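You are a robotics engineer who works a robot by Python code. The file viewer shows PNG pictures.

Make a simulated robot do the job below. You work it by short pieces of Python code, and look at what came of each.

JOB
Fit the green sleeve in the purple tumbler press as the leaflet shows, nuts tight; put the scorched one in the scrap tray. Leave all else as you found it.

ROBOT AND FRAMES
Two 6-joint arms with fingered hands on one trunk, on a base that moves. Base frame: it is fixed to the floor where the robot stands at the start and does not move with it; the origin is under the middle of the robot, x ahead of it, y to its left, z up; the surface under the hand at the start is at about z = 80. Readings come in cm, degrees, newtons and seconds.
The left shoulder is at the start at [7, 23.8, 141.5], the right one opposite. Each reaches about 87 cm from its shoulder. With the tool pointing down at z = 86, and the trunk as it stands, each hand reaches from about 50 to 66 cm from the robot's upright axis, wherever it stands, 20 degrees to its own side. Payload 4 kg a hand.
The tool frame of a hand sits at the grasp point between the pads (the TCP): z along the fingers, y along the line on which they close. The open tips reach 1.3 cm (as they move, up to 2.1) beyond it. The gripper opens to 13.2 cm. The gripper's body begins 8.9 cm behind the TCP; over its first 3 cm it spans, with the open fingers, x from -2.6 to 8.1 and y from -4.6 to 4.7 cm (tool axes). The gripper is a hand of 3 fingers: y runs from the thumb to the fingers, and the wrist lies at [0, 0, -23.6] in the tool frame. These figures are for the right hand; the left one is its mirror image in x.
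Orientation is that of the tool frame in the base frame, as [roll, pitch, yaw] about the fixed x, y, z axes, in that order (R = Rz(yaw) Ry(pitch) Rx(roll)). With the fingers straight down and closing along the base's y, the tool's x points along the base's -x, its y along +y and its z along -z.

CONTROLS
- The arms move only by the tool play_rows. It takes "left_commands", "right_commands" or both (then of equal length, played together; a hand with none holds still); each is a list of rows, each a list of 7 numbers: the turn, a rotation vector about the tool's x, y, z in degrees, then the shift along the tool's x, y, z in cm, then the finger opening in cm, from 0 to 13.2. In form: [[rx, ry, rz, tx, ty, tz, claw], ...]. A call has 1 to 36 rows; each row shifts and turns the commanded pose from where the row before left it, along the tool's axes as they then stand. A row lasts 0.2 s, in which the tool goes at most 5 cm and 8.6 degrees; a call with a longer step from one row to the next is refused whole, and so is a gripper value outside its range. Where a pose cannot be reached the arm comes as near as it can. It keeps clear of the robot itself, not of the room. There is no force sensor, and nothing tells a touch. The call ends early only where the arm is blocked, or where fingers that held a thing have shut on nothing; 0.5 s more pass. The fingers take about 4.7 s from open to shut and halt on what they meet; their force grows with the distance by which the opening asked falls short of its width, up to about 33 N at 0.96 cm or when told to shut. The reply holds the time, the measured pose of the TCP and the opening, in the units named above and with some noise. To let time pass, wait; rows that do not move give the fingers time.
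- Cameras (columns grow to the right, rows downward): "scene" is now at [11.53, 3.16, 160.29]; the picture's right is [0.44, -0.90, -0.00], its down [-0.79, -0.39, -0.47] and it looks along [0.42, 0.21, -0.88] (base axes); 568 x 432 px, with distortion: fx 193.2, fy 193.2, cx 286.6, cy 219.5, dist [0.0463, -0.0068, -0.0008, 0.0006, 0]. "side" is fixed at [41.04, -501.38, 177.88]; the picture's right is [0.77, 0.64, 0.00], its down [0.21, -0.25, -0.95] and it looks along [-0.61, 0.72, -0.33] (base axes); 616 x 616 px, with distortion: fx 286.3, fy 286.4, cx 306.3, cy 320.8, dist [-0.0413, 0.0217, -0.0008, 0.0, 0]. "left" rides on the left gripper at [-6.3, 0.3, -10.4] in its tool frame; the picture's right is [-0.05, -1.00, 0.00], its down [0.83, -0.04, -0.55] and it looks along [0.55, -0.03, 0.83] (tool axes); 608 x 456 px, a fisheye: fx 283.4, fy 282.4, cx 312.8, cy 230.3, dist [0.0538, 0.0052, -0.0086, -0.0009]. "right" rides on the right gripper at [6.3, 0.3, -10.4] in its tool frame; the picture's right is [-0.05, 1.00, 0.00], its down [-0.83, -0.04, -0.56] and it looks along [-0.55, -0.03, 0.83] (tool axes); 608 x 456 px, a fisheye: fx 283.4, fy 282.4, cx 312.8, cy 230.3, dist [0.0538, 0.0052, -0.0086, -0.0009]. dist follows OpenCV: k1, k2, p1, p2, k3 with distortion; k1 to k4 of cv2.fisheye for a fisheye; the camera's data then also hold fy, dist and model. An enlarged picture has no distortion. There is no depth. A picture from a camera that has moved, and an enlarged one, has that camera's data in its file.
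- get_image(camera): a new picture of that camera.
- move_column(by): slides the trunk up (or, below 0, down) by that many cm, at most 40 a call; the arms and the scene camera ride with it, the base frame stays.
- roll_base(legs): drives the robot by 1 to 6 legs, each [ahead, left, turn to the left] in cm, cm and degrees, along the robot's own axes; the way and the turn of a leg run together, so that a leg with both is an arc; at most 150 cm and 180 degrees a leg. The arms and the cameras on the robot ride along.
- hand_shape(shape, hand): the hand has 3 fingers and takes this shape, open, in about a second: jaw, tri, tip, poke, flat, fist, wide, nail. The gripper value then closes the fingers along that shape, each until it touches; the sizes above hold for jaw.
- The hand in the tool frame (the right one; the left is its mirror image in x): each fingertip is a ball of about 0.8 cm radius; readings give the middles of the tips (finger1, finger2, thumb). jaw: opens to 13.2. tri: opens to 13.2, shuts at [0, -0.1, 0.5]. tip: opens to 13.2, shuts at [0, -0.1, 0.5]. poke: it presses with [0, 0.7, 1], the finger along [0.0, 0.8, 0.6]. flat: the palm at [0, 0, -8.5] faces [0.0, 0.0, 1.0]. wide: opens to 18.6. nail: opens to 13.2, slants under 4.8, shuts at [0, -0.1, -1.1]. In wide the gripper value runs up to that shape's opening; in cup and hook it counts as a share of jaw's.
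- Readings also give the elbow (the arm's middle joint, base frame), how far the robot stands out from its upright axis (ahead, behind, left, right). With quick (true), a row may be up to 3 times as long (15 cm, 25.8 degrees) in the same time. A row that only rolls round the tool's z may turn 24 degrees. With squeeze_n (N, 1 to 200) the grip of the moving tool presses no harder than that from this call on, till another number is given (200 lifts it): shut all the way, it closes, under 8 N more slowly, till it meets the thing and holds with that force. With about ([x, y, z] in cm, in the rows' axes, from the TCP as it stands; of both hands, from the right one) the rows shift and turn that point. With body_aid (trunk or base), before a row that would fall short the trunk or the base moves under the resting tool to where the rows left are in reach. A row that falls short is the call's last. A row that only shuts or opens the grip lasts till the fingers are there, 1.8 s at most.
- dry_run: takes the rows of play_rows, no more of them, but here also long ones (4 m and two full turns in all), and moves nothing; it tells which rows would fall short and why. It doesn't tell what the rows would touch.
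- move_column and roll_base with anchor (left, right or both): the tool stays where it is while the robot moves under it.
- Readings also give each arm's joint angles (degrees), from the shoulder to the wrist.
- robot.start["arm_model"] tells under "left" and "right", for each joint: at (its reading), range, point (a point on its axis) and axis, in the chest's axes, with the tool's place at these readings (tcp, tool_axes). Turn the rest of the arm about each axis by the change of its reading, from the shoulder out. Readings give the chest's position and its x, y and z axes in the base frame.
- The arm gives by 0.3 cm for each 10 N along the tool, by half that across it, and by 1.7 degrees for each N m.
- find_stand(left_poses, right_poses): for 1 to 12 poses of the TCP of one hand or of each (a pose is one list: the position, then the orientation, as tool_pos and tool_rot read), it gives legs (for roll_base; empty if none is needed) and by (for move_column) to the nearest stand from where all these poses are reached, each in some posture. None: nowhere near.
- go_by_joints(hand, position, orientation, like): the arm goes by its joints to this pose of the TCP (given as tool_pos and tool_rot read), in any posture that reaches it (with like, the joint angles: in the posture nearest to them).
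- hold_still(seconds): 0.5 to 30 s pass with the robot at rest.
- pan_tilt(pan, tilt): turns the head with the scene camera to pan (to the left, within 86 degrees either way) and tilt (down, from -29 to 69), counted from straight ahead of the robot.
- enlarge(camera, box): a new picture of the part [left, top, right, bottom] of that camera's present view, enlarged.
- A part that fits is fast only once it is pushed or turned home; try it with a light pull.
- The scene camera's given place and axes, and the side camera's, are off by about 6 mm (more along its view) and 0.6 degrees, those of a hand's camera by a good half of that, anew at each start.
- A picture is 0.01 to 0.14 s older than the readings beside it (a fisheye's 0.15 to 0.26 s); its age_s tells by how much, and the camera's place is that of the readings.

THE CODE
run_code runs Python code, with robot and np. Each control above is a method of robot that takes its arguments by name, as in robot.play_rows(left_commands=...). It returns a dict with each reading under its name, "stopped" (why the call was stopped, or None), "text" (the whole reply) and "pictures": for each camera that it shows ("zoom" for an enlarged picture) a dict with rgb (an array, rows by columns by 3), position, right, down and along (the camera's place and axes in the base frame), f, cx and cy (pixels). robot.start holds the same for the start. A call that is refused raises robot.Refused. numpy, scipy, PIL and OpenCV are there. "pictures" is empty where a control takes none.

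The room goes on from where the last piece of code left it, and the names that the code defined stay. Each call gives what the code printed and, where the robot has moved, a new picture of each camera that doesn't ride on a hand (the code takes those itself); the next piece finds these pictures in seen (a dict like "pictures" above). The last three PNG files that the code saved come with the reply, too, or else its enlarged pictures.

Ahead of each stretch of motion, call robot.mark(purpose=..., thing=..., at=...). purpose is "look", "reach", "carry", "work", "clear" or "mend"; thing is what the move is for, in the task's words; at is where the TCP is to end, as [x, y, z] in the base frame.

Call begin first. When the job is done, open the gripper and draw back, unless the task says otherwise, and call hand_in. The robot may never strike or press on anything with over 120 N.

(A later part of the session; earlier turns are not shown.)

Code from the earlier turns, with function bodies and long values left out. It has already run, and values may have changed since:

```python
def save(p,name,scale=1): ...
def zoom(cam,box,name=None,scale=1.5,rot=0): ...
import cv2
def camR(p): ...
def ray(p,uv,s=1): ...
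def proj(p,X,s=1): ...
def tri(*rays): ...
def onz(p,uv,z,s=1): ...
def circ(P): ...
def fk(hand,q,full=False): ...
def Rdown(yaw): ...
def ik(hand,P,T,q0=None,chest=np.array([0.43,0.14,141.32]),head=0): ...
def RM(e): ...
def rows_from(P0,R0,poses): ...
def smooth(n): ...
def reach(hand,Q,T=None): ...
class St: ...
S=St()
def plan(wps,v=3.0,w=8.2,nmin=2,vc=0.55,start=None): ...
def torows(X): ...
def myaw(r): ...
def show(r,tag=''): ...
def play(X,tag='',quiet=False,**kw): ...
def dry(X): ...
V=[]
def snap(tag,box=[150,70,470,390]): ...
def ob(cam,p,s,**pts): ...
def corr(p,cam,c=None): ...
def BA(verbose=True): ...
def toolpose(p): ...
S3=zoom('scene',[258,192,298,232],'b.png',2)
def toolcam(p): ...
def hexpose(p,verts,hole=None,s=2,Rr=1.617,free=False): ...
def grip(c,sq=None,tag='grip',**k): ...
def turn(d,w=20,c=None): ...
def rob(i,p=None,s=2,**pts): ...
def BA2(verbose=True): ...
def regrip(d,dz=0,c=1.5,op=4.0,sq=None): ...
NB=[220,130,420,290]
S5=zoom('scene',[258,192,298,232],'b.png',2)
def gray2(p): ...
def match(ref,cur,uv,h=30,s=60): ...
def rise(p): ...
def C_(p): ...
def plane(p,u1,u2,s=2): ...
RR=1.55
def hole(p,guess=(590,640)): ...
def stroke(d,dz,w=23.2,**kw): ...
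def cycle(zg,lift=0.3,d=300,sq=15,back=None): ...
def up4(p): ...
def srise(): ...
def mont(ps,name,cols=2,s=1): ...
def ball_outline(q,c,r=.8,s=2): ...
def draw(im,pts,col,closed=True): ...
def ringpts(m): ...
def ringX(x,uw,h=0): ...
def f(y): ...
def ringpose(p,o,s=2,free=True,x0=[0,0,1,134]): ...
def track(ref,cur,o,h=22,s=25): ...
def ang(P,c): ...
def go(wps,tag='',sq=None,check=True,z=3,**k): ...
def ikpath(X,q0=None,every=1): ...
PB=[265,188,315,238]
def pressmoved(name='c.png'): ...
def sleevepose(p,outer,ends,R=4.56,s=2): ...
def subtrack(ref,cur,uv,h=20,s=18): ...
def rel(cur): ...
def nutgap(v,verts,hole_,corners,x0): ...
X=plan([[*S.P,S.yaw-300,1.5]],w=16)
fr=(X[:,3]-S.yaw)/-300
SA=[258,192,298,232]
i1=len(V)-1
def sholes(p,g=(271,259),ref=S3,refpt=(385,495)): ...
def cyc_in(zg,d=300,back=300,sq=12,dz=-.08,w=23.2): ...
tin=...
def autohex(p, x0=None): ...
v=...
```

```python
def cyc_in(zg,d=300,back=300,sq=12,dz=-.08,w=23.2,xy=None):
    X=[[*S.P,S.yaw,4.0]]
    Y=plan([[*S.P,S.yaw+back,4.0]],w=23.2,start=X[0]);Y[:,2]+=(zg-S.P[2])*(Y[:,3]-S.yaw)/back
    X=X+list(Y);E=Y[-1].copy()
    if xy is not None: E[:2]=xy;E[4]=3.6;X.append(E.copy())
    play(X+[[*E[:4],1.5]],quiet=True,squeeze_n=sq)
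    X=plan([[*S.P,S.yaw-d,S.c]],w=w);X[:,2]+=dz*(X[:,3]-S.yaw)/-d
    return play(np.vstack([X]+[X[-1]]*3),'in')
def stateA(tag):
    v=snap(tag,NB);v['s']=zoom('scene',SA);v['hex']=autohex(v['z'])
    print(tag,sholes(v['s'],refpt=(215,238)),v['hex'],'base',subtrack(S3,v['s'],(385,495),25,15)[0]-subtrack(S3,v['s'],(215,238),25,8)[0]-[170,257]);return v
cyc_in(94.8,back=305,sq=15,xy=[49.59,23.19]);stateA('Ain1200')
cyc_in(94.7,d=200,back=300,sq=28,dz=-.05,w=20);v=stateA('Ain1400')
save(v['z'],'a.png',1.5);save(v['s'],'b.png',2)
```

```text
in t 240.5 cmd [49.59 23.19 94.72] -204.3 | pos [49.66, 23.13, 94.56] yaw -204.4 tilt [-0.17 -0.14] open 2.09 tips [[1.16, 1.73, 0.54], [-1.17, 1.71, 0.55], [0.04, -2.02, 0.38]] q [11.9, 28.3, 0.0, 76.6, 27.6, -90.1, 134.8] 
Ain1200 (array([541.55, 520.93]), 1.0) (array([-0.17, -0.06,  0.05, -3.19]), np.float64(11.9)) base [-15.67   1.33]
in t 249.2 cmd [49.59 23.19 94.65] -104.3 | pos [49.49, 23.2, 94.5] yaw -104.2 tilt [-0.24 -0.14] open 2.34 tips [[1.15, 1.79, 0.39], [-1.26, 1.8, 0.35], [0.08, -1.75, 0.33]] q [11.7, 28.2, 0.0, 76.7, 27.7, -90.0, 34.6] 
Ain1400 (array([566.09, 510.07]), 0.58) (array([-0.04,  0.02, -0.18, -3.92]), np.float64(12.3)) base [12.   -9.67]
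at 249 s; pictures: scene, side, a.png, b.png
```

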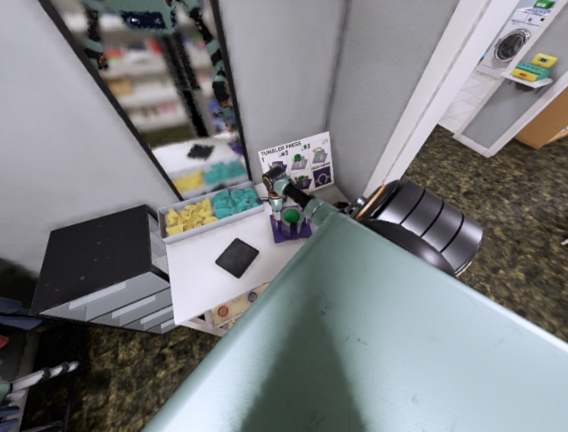

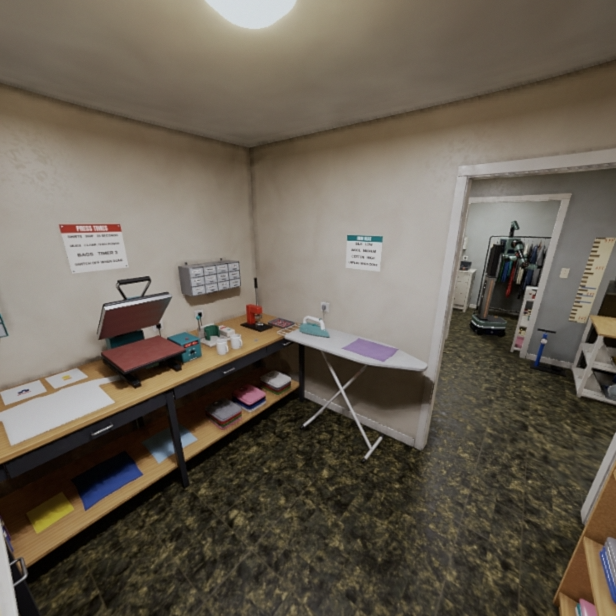

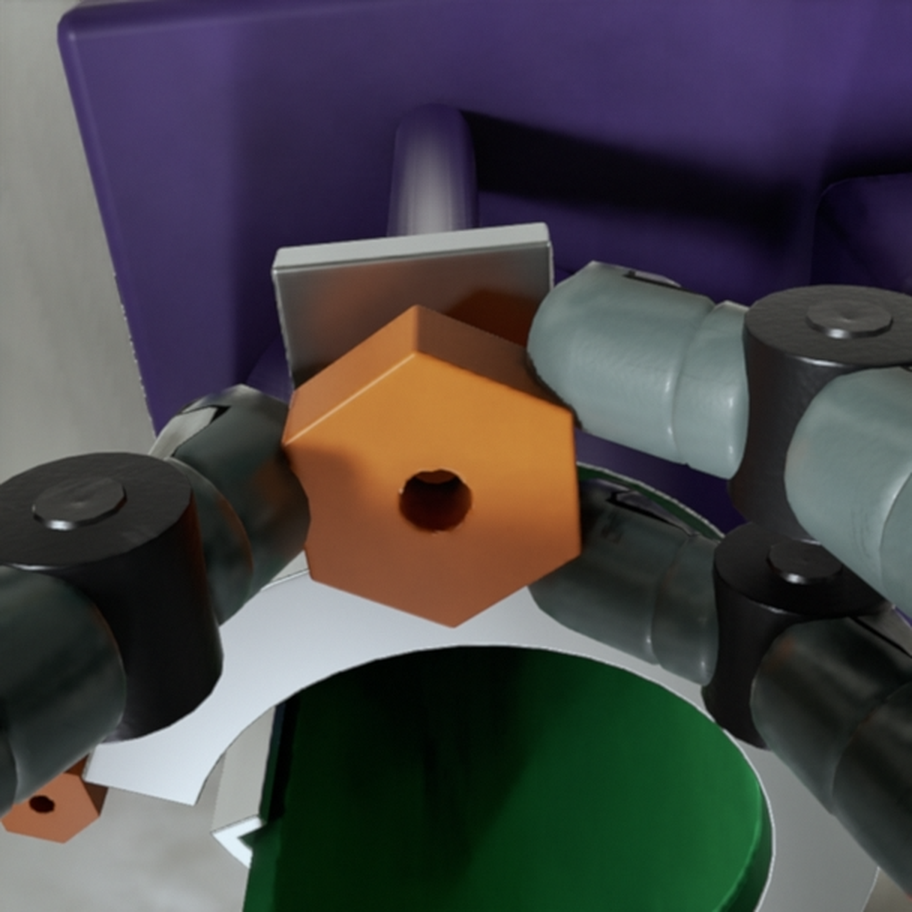

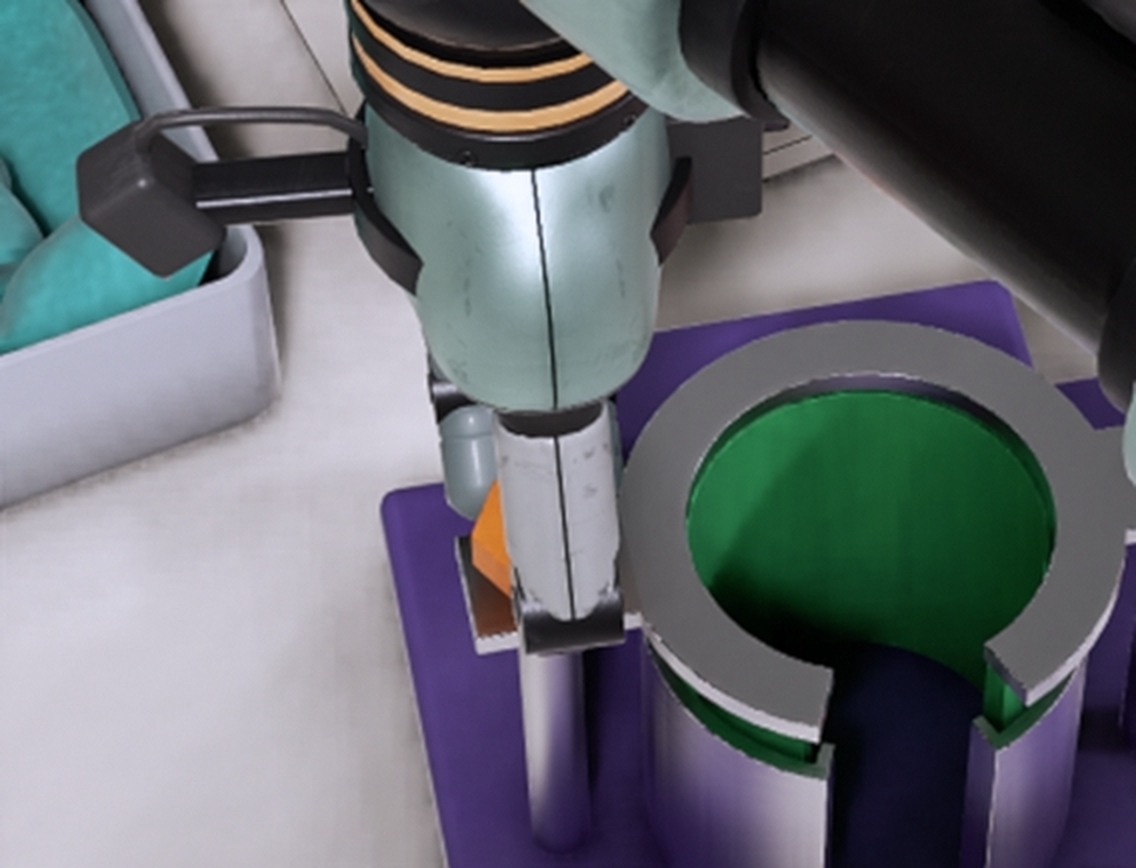

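```python
PREF=zoom('scene',PB)
def pshift(name=None):
    p=zoom('scene',PB,name,2);a=subtrack(PREF,p,(558,825),25,25);b=subtrack(PREF,p,(100,400),25,8);c=subtrack(PREF,p,(215,468),14,25)
    return (a[0]-[558,825])-(b[0]-[100,400]),(c[0]-[215,468])-(b[0]-[100,400]),a[1],b[1],c[1]
def tighten(steps,d=25,lim=-9):
    for i in range(steps):
        X=plan([[*S.P,S.yaw-d,S.c]],w=7);r=play(np.vstack([X]+[X[-1]]*2),quiet=True)
        v=snap('tight',NB);v['hex']=autohex(v['z']);ps=pshift()
        print(round(S.yaw,1),round(myaw(r),1),r['right_opening'],v['hex'],ps)
        if v['hex'][0][3]<lim or v['hex'][0][3]>8 or np.abs(ps[0]).max()>5: break
    return v
v=tighten(5,d=22)
save(v['z'],'a.png',1.5);pshift('b.png')
```

```text
-126.3 -126.0 2.34 (array([ 0.01,  0.01, -0.24, -3.87]), np.float64(9.8)) (array([ 1.33, -0.33]), array([ 0.33, -0.33]), 0.99, 1.0, 1.0)
-148.3 -148.4 2.34 (array([-0.08,  0.02, -0.14, -4.4 ]), np.float64(10.8)) (array([-0.  , -0.67]), array([25.33,  2.67]), 0.99, 1.0, 0.68)
-170.3 -170.1 2.34 (array([-0.09,  0.02, -0.14, -4.63]), np.float64(11.3)) (array([ 2.67, -0.67]), array([25.67, -6.67]), 0.99, 0.99, 0.7)
-192.3 -192.4 2.33 (array([-0.12,  0.03, -0.07, -5.28]), np.float64(12.3)) (array([-0.33,  1.33]), array([-12.33,  26.33]), 0.99, 0.61, 0.81)
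-214.3 -214.0 2.32 (array([-0.06,  0.02, -0.07, -9.06]), np.float64(11.7)) (array([10.67, -5.67]), array([-11.67, -17.33]), 0.98, 0.6, 0.87)
at 256 s; pictures: scene, side, a.png, b.png
```

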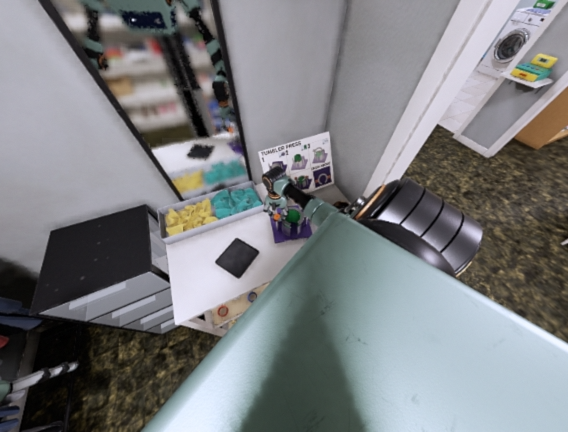

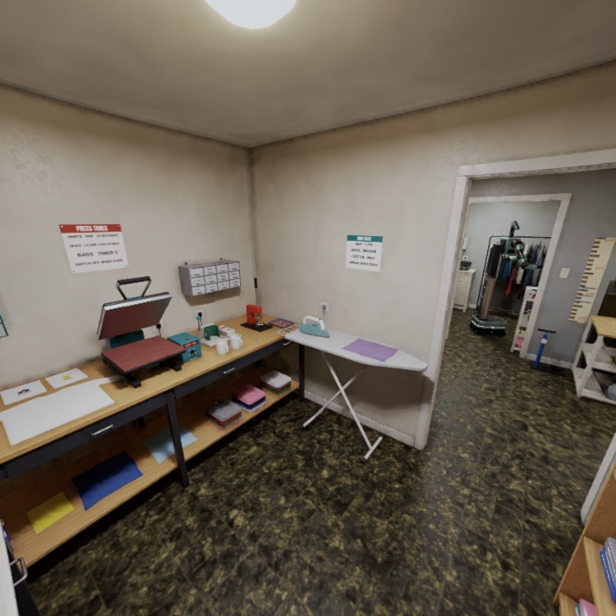

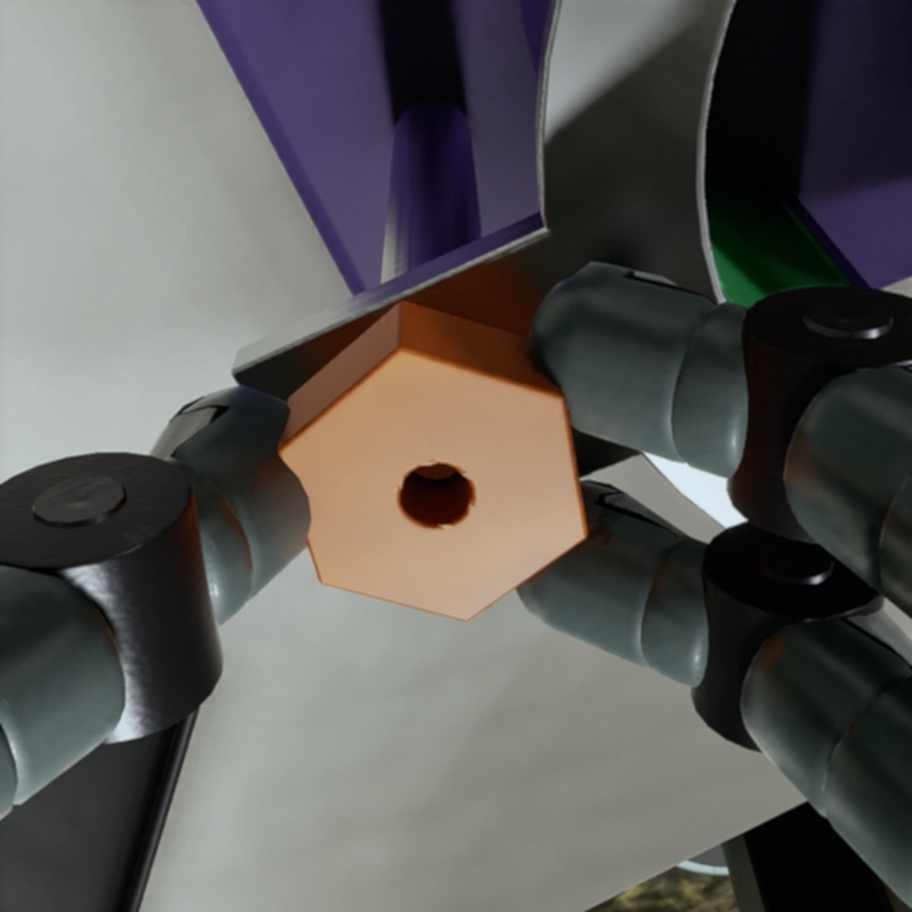

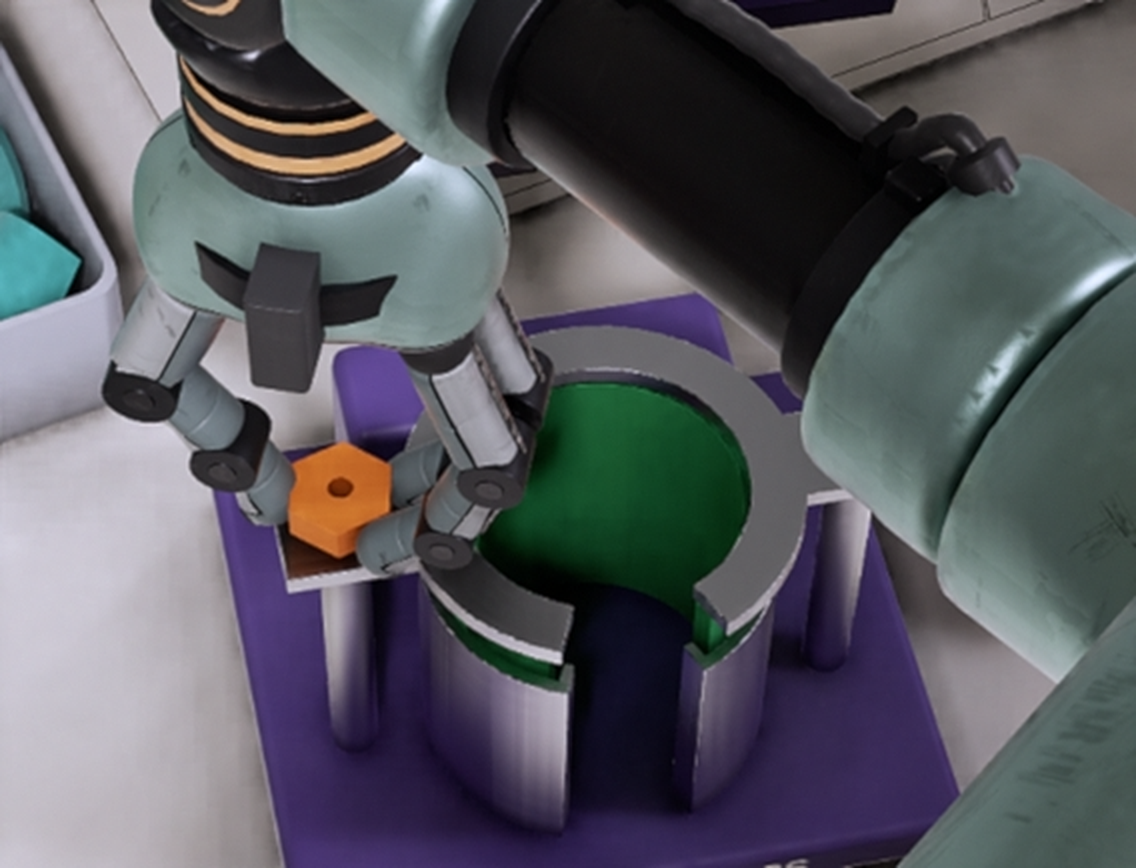

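```python
def pshift(name=None):
    p=zoom('scene',PB,name,2);a=subtrack(PREF,p,(558,825),25,25);b=subtrack(PREF,p,(50,270),32,10);c=subtrack(PREF,p,(700,300),14,25)
    return (a[0]-[558,825])-(b[0]-[50,270]),(c[0]-[700,300])-(b[0]-[50,270]),a[1],b[1],c[1]
print(pshift())
v=tighten(1,d=8)
save(v['z'],'a.png',1.5);pshift('b.png');show(S.last)
```

```text
(array([ 2.  , -0.67]), array([-2.33, -0.67]), 0.98, 0.47, 0.97)
-222.3 -222.1 2.32 (array([ -0.03,   0.03,  -0.1 , -10.45]), np.float64(11.9)) (array([ 2.67, -1.  ]), array([-5.33, -0.67]), 0.99, 0.47, 0.97)
 t 256.6 cmd [49.59 23.19 94.65] -222.3 | pos [49.76, 23.36, 94.42] yaw -222.1 tilt [-0.14 -0.01] open 2.32 tips [[1.15, 1.79, 0.39], [-1.2, 1.48, 0.39], [-0.05, -1.78, 0.37]] q [11.8, 28.1, 0.0, 76.6, 27.5, -89.9, 152.5]
at 257 s; pictures: scene, side, a.png, b.png
```

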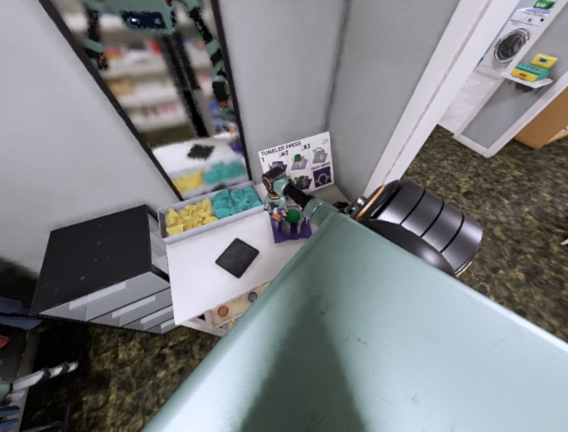

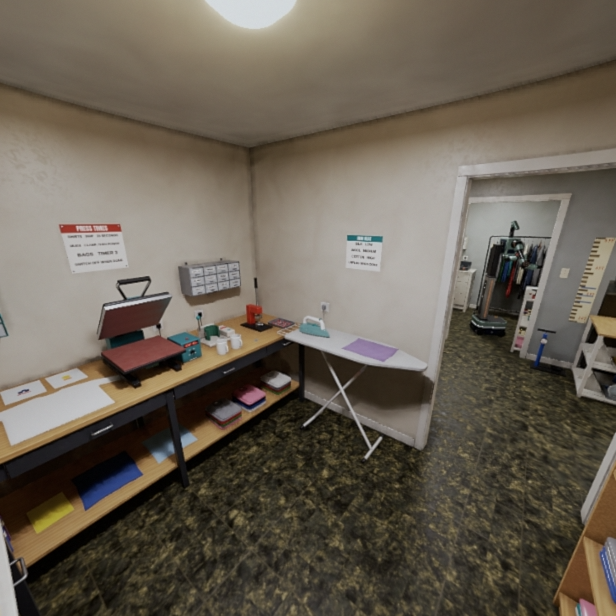

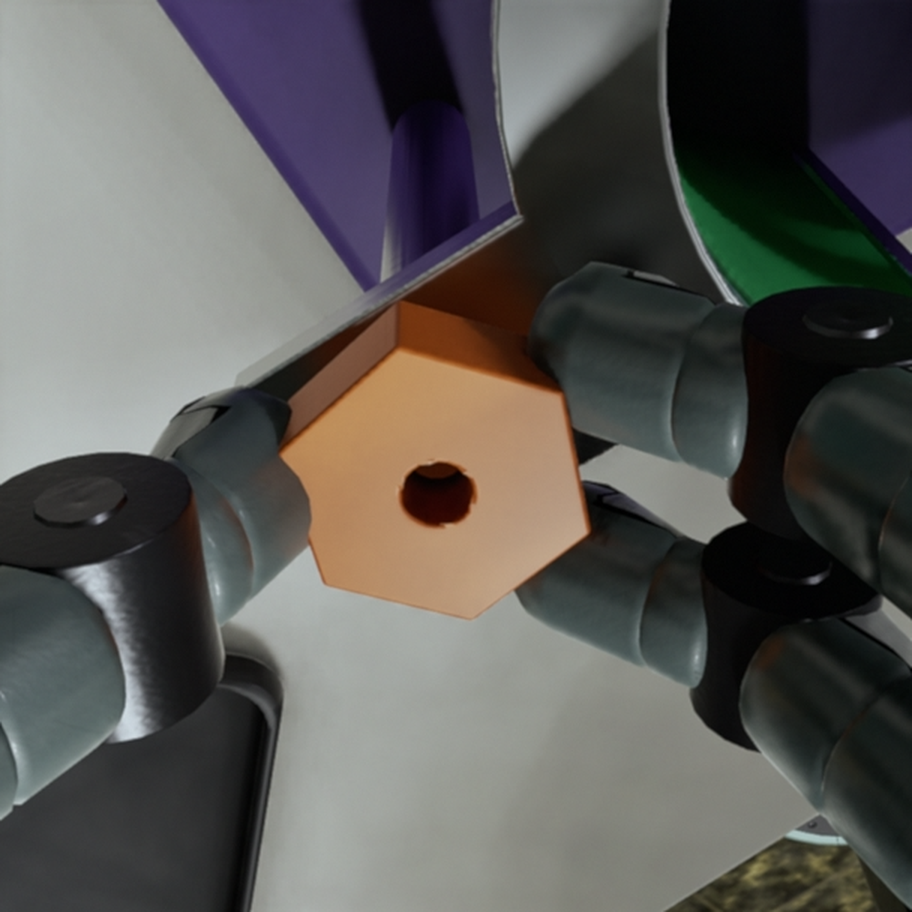

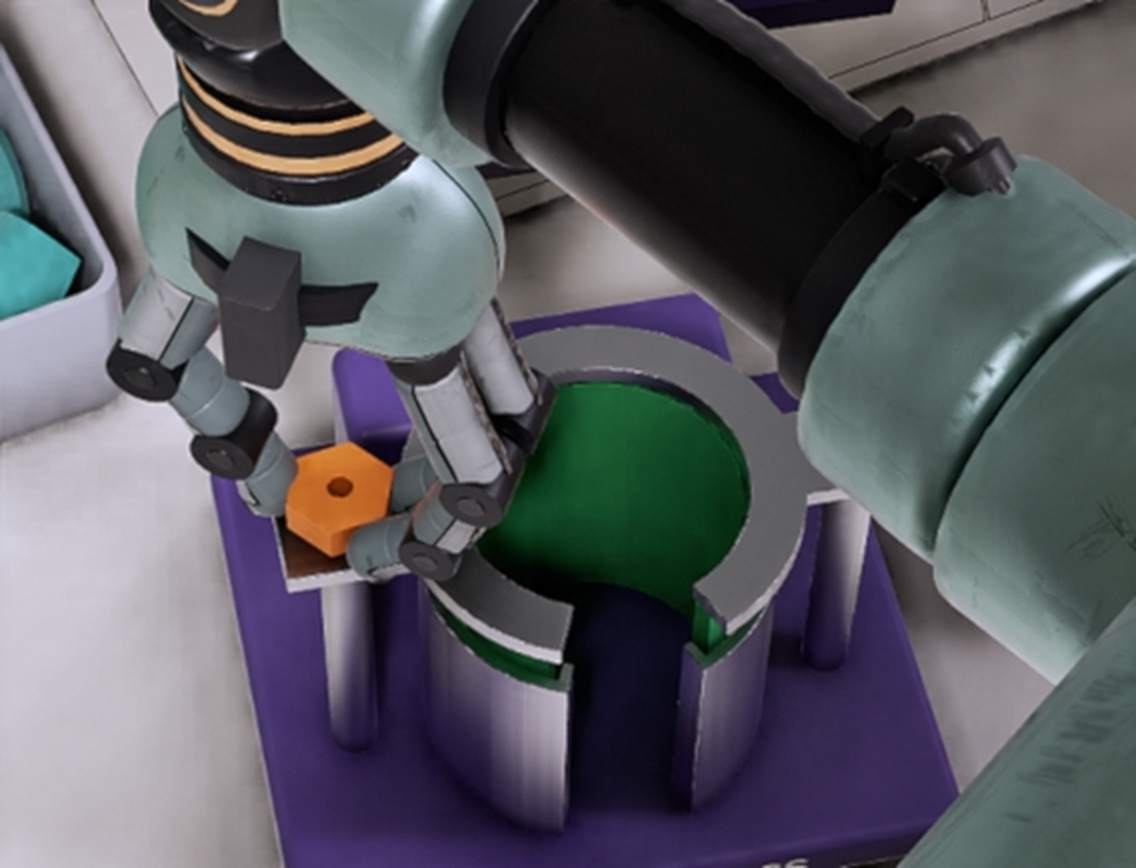

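```python
print(S.P,S.yaw,S.c)
v=snap('t0',NB)
print(autohex(v['z']))
save(v['z'],'a.png',2)
zoom('scene',PB,'b.png',1)
```

```text
[49.59 23.19 94.65] -222.3 1.5
(array([ -0.03,   0.03,  -0.1 , -10.43]), np.float64(11.9))
at 257 s; pictures: a.png, b.png
```

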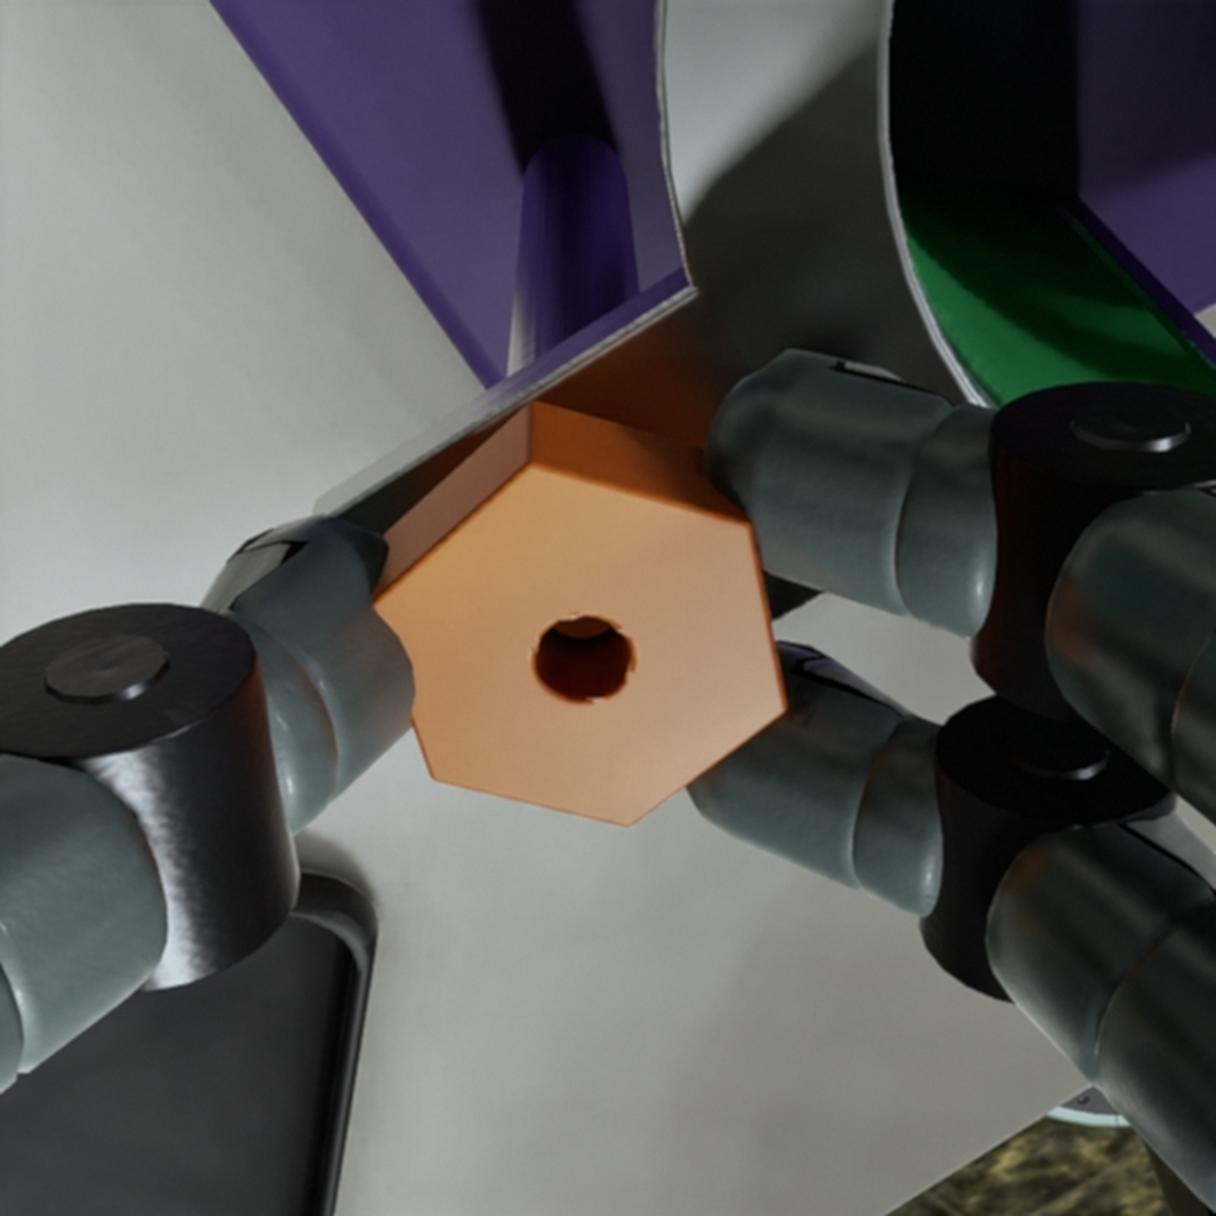

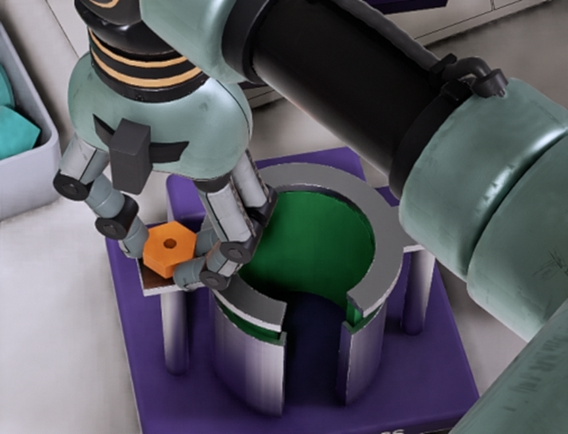

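```python
for i in [2,3,4,5,10,11,15,16,17,21,22,55,56,57]:
    try: print(i,V[i]['tag'],V[i]['yaw'],autohex(V[i]['z']))
    except Exception as e: print(i,e)
mont([V[i]['z'] for i in [2,4,16,17]],'a.png',2,1)
```

```text
2 atA -191.3 (array([-0.12,  0.09,  0.39,  0.35]), np.float64(11.9))
3 gripA -191.3 (array([-0.07,  0.12,  0.33,  0.39]), np.float64(10.4))
4 A90 -101.30000000000001 (array([ 0.  ,  0.09,  0.2 , -0.16]), np.float64(10.8))
5 A282 90.69999999999999 (array([ 0.04,  0.08,  0.18, -0.43]), np.float64(10.1))
10 A1482 90.69999999999999 (array([-0.01,  0.04,  0.15,  0.8 ]), np.float64(10.8))
11 Alift 90.69999999999999 (array([ 0.03,  0.07,  0.14, -4.85]), np.float64(9.4))
15 aboveB -193.5 (array([ 3.7 , -0.22,  0.05, -1.86]), np.float64(6.4))
16 atB -192.0 (array([-0.08, -0.02,  0.27, -0.69]), np.float64(10.5))
17 B283 90.69999999999999 (array([-0.12,  0.07,  0.14, -0.7 ]), np.float64(8.6))
21 B1483 90.69999999999999 (array([-0.29,  0.08,  0.3 ,  6.18]), np.float64(9.0))
22 Blift 90.69999999999999 (array([-0.15,  0.05,  0.08,  5.54]), np.float64(10.7))
55 overStudA2 90.7 (array([ 2.31,  2.82,  5.  , 18.29]), np.float64(6.7))
56 onStudA 90.7 (array([ 0.03,  0.05,  0.11, -1.66]), np.float64(11.2))
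57 Ain300 -209.3 (array([-0.07,  0.03,  0.23, -3.82]), np.float64(11.4))
at 257 s; pictures: a.png
```

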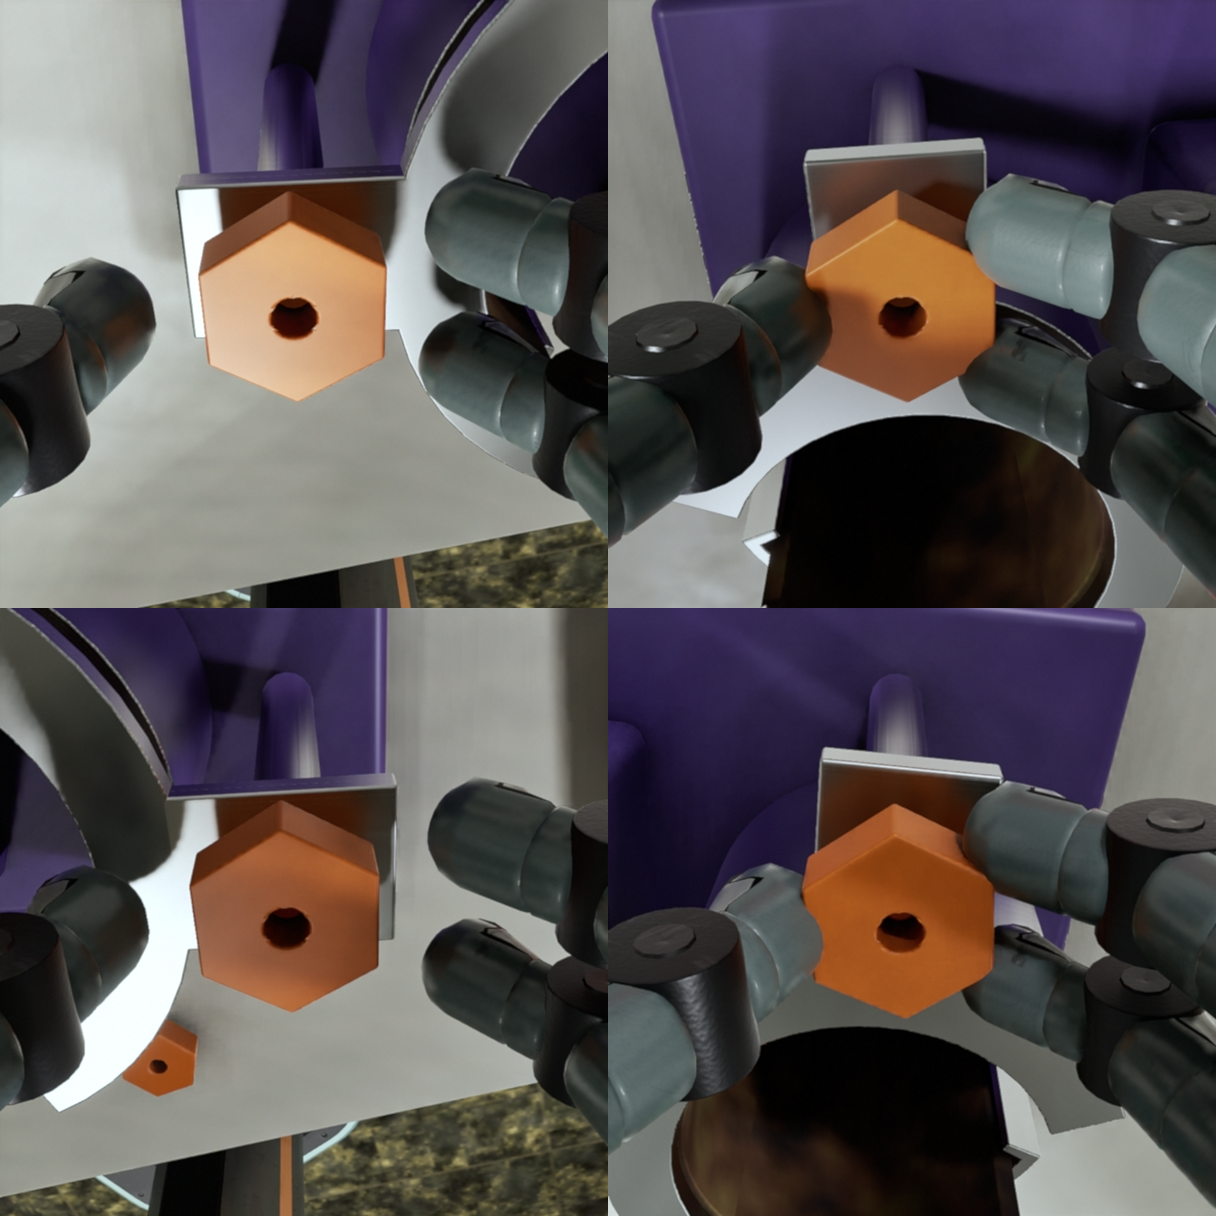

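```python
robot.mark(purpose='work',thing='left nut, tighten',at=list(map(float,S.P)))
p0=zoom('scene',PB)
v=tighten(2,d=8,lim=-17)
print(S.last['right_fingertips'],S.last['right_tool_pos'],S.last['right_tool_rot'],S.last['right_joint angles'])
p1=zoom('scene',PB)
mont([V[-3]['z'],V[-1]['z'],p0,p1],'a.png',2,1.2)
```

```text
-230.3 -229.8 2.32 (array([ -0.02,   0.05,  -0.12, -11.44]), np.float64(12.1)) (array([ 2.67, -1.  ]), array([-8.67,  0.  ]), 0.98, 0.47, 0.98)
-238.3 -237.8 2.32 (array([  0.05,   0.07,  -0.17, -13.44]), np.float64(12.2)) (array([ 2.33, -0.67]), array([-13.33,   1.33]), 0.98, 0.47, 0.98)
[[1.15, 1.79, 0.39], [-1.18, 1.5, 0.33], [-0.05, -1.78, 0.37]] [49.79, 23.4, 94.42] [179.9, -0.2, -57.8] [11.7, 27.9, 0.0, 76.8, 27.1, -89.9, 168.4]
at 258 s; pictures: scene, side, a.png
```

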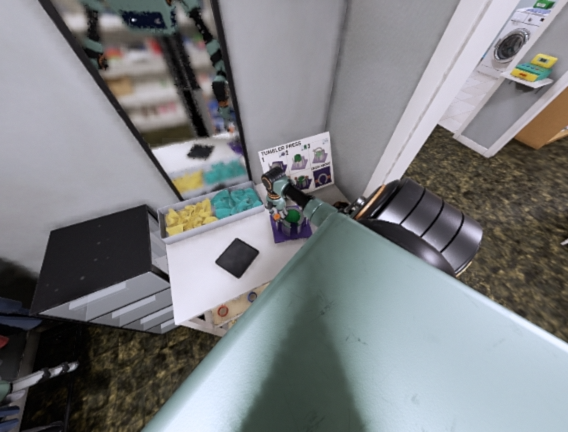

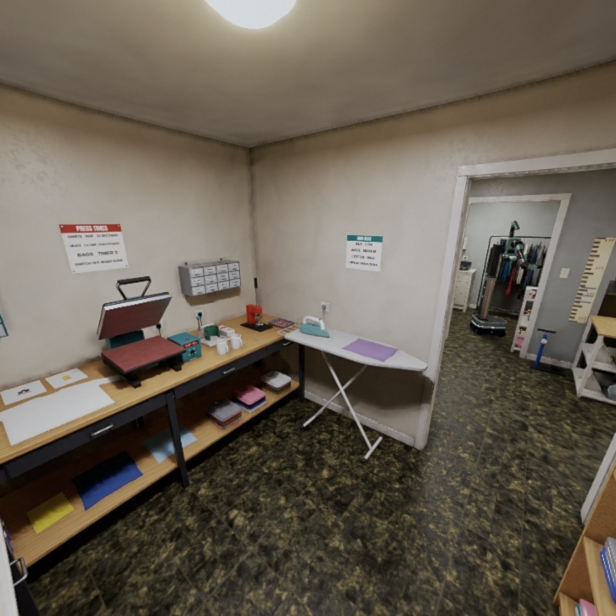

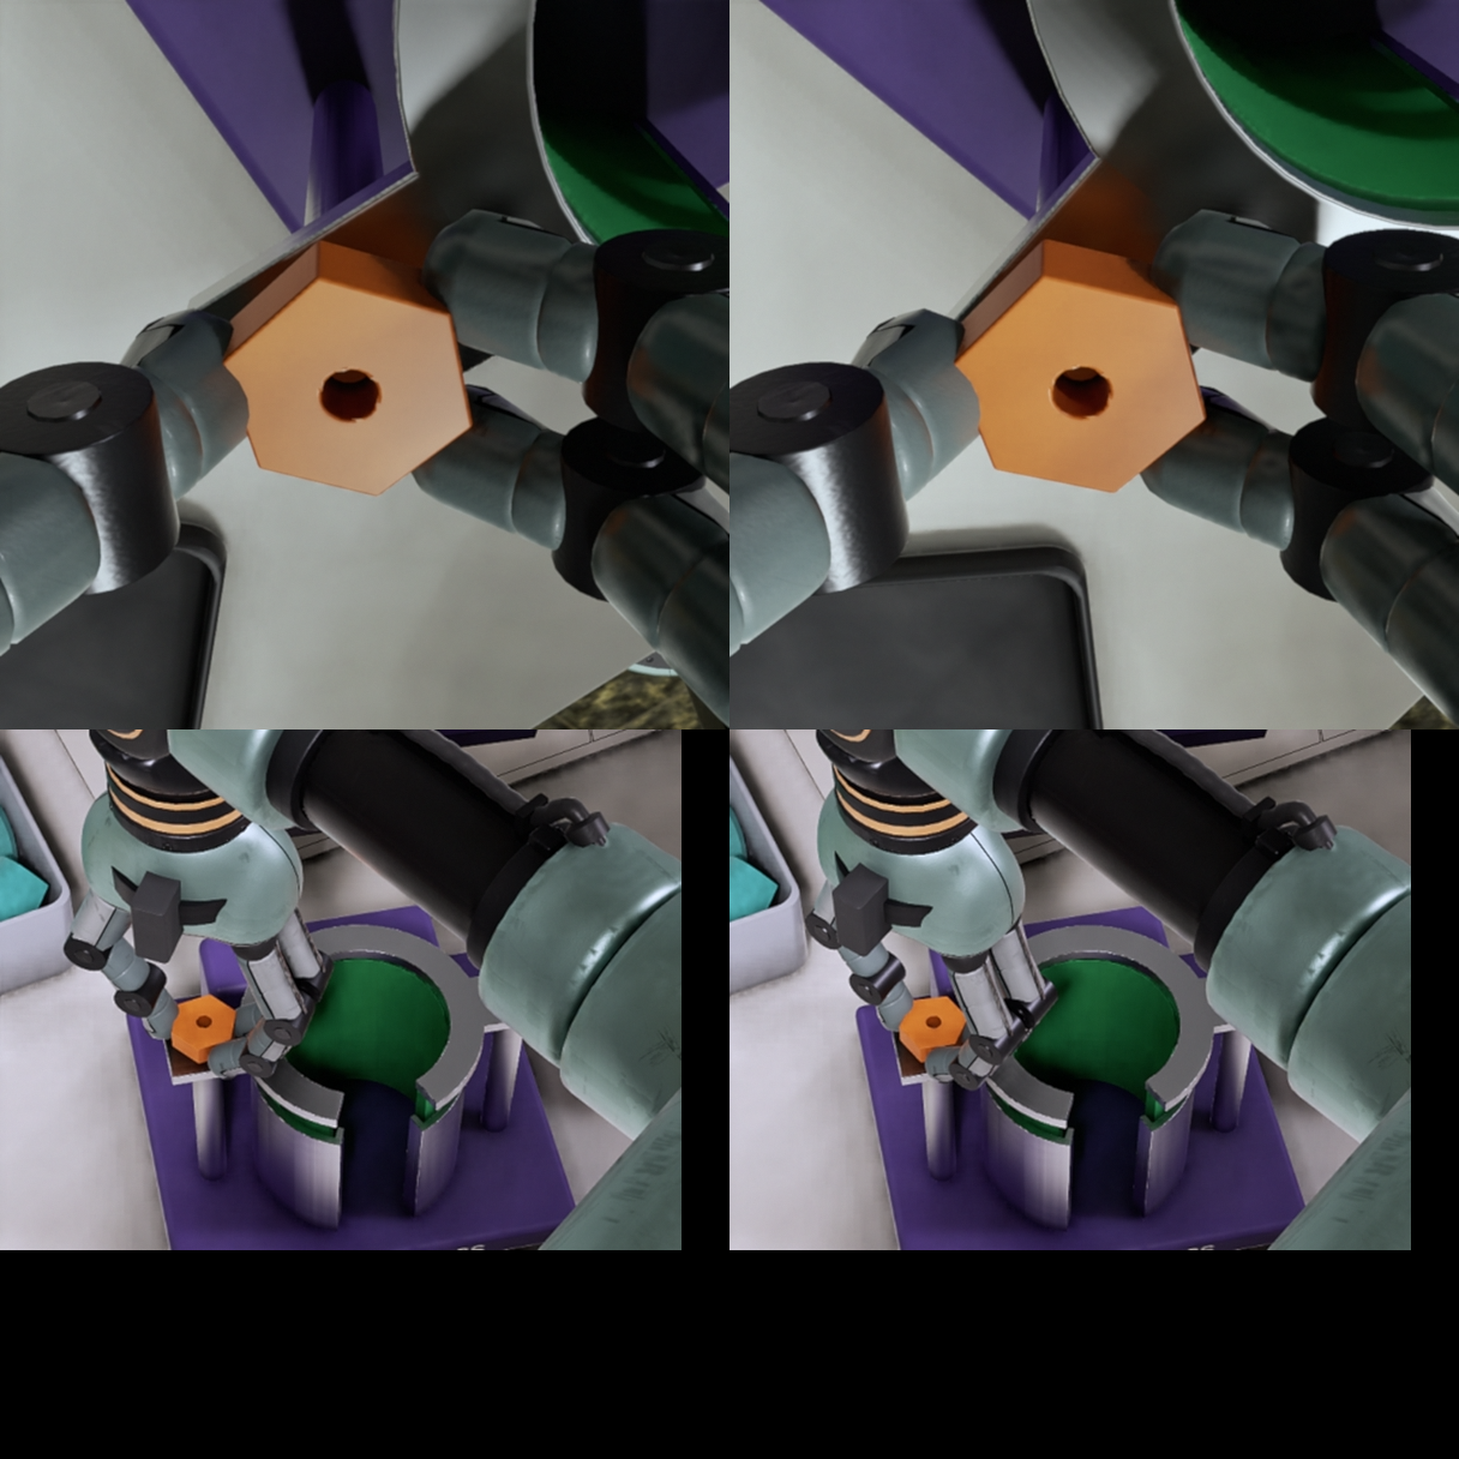

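```python
def anag(a,b,name,s=2):
    ga=cv2.cvtColor(a['rgb'],cv2.COLOR_RGB2GRAY);gb=cv2.cvtColor(b['rgb'],cv2.COLOR_RGB2GRAY)
    save(dict(rgb=np.dstack([ga,gb,gb])),name,s)
anag(p0,p1,'a.png');anag(PREF,p1,'b.png')
print(PREF['position'],p1['position'],PREF['along'],p1['along'])
save(V[-1]['z'],'c.png',2)
```

```text
[ -0.36  40.5  167.64] [ -0.3   40.58 167.63] [ 0.52 -0.23 -0.82] [ 0.52 -0.23 -0.82]
at 258 s; pictures: a.png, b.png, c.png
```

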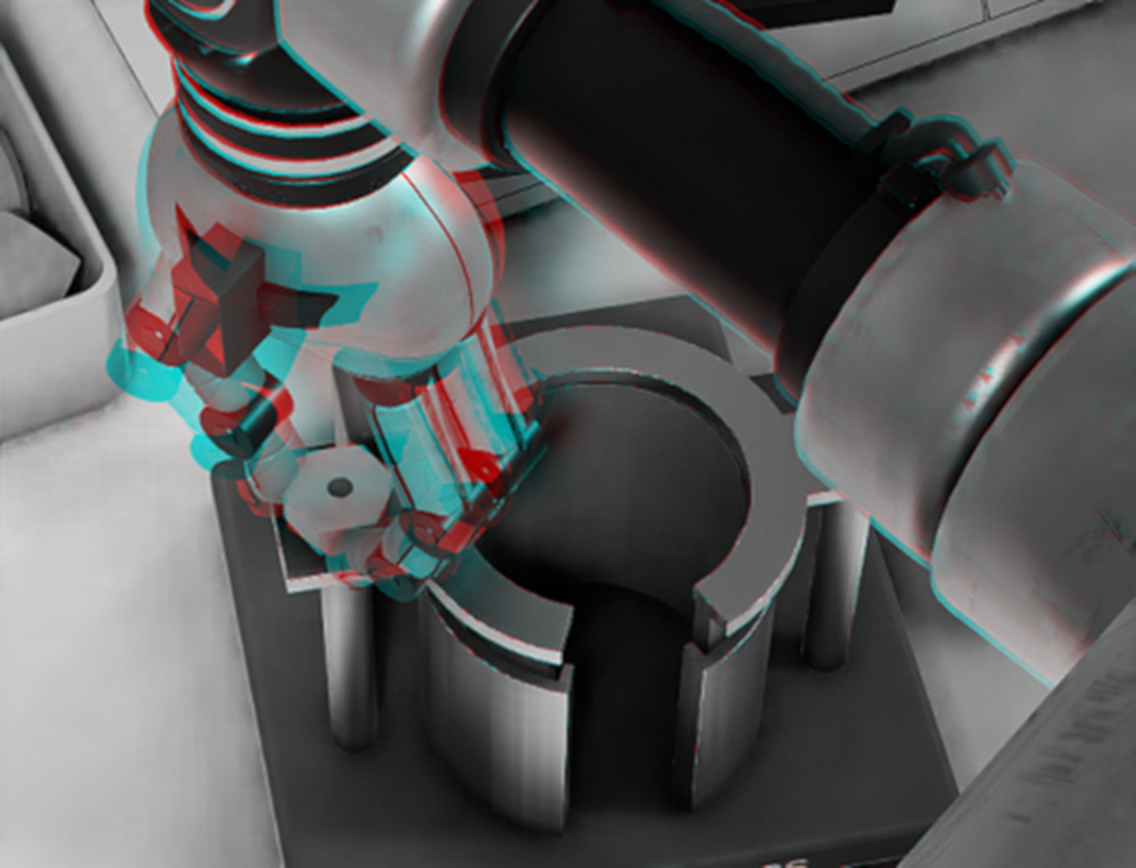

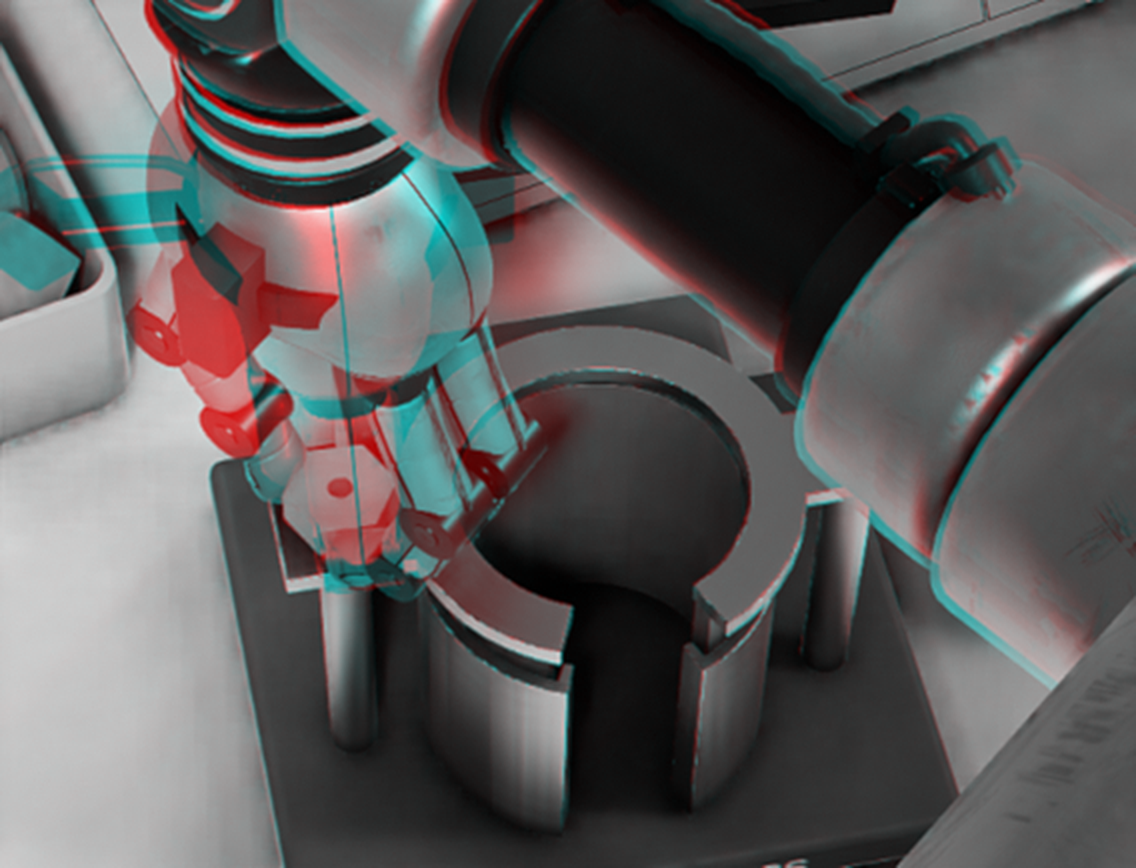

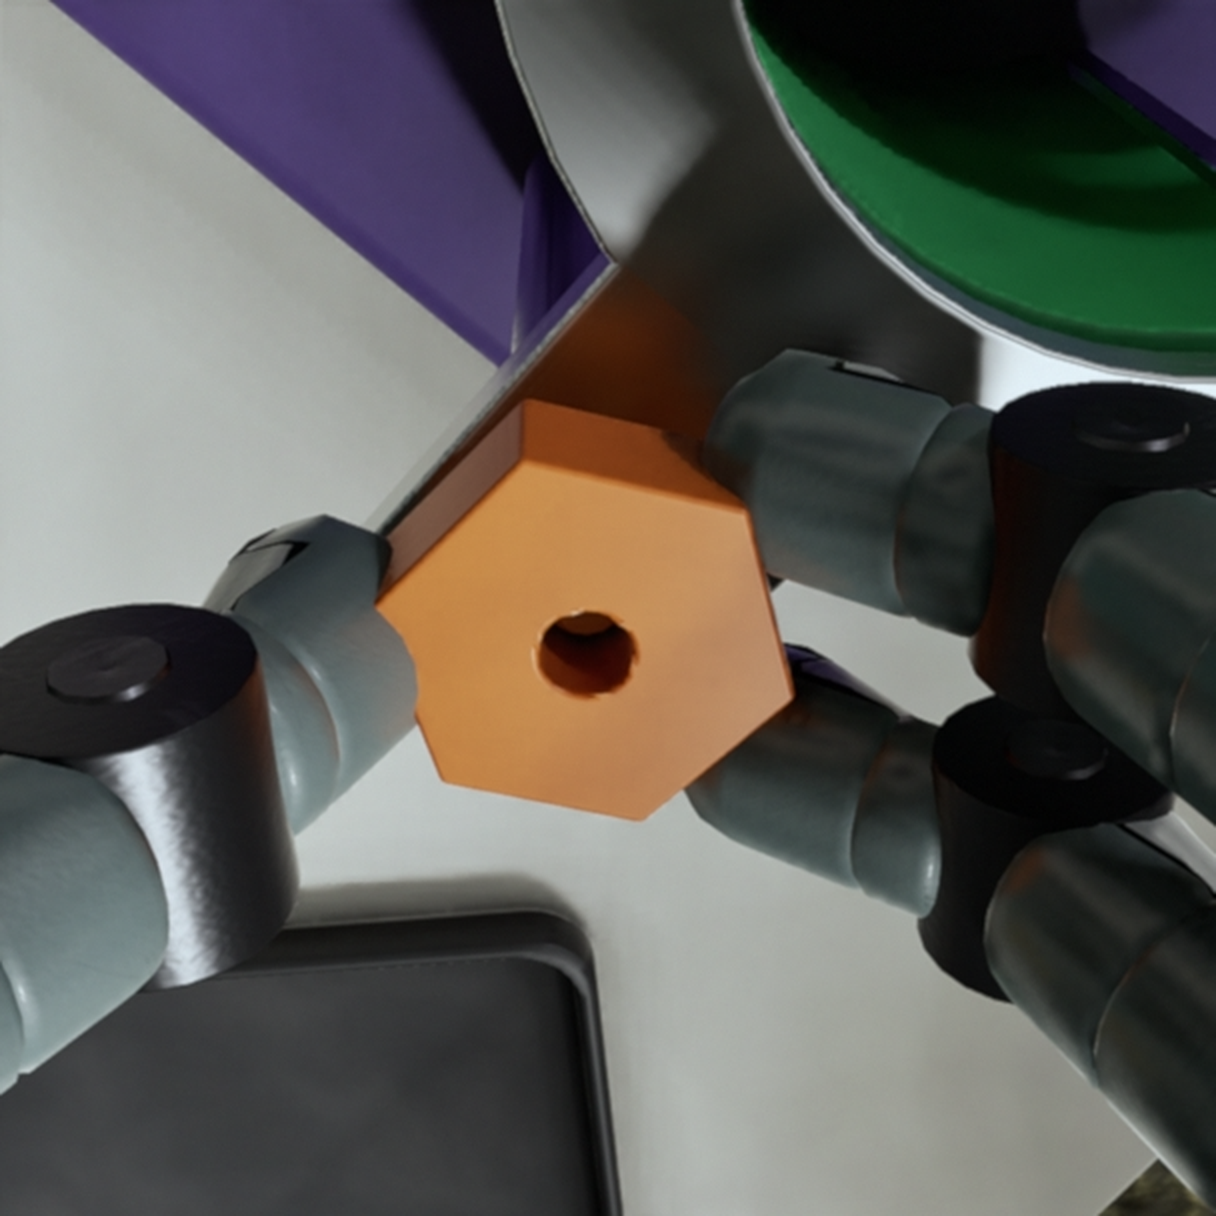

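```python
robot.mark(purpose='work',thing='left nut, tighten',at=list(map(float,S.P)))
X=[[*S.P,S.yaw,4.0]]
Y=plan([[*S.P,-104.9,4.0]],w=23.2,start=X[0])
play(X+list(Y)+[Y[-1]]*2,'back')
v=snap('A_re',NB);print(autohex(v['z']));save(v['z'],'a.png',2)
```

```text
back t 261.6 cmd [49.59 23.19 94.65] -104.9 | pos [49.64, 23.2, 94.51] yaw -104.9 tilt [-0.07  0.12] open 4.17 tips [[1.23, 2.82, 0.55], [-1.25, 2.82, 0.57], [0.06, -3.0, 0.35]] q [11.7, 28.4, 0.0, 76.9, 28.0, -90.0, 35.4] 
(array([-0.01, -0.04,  0.01, -1.28]), np.float64(12.6))
at 262 s; pictures: scene, side, a.png
```

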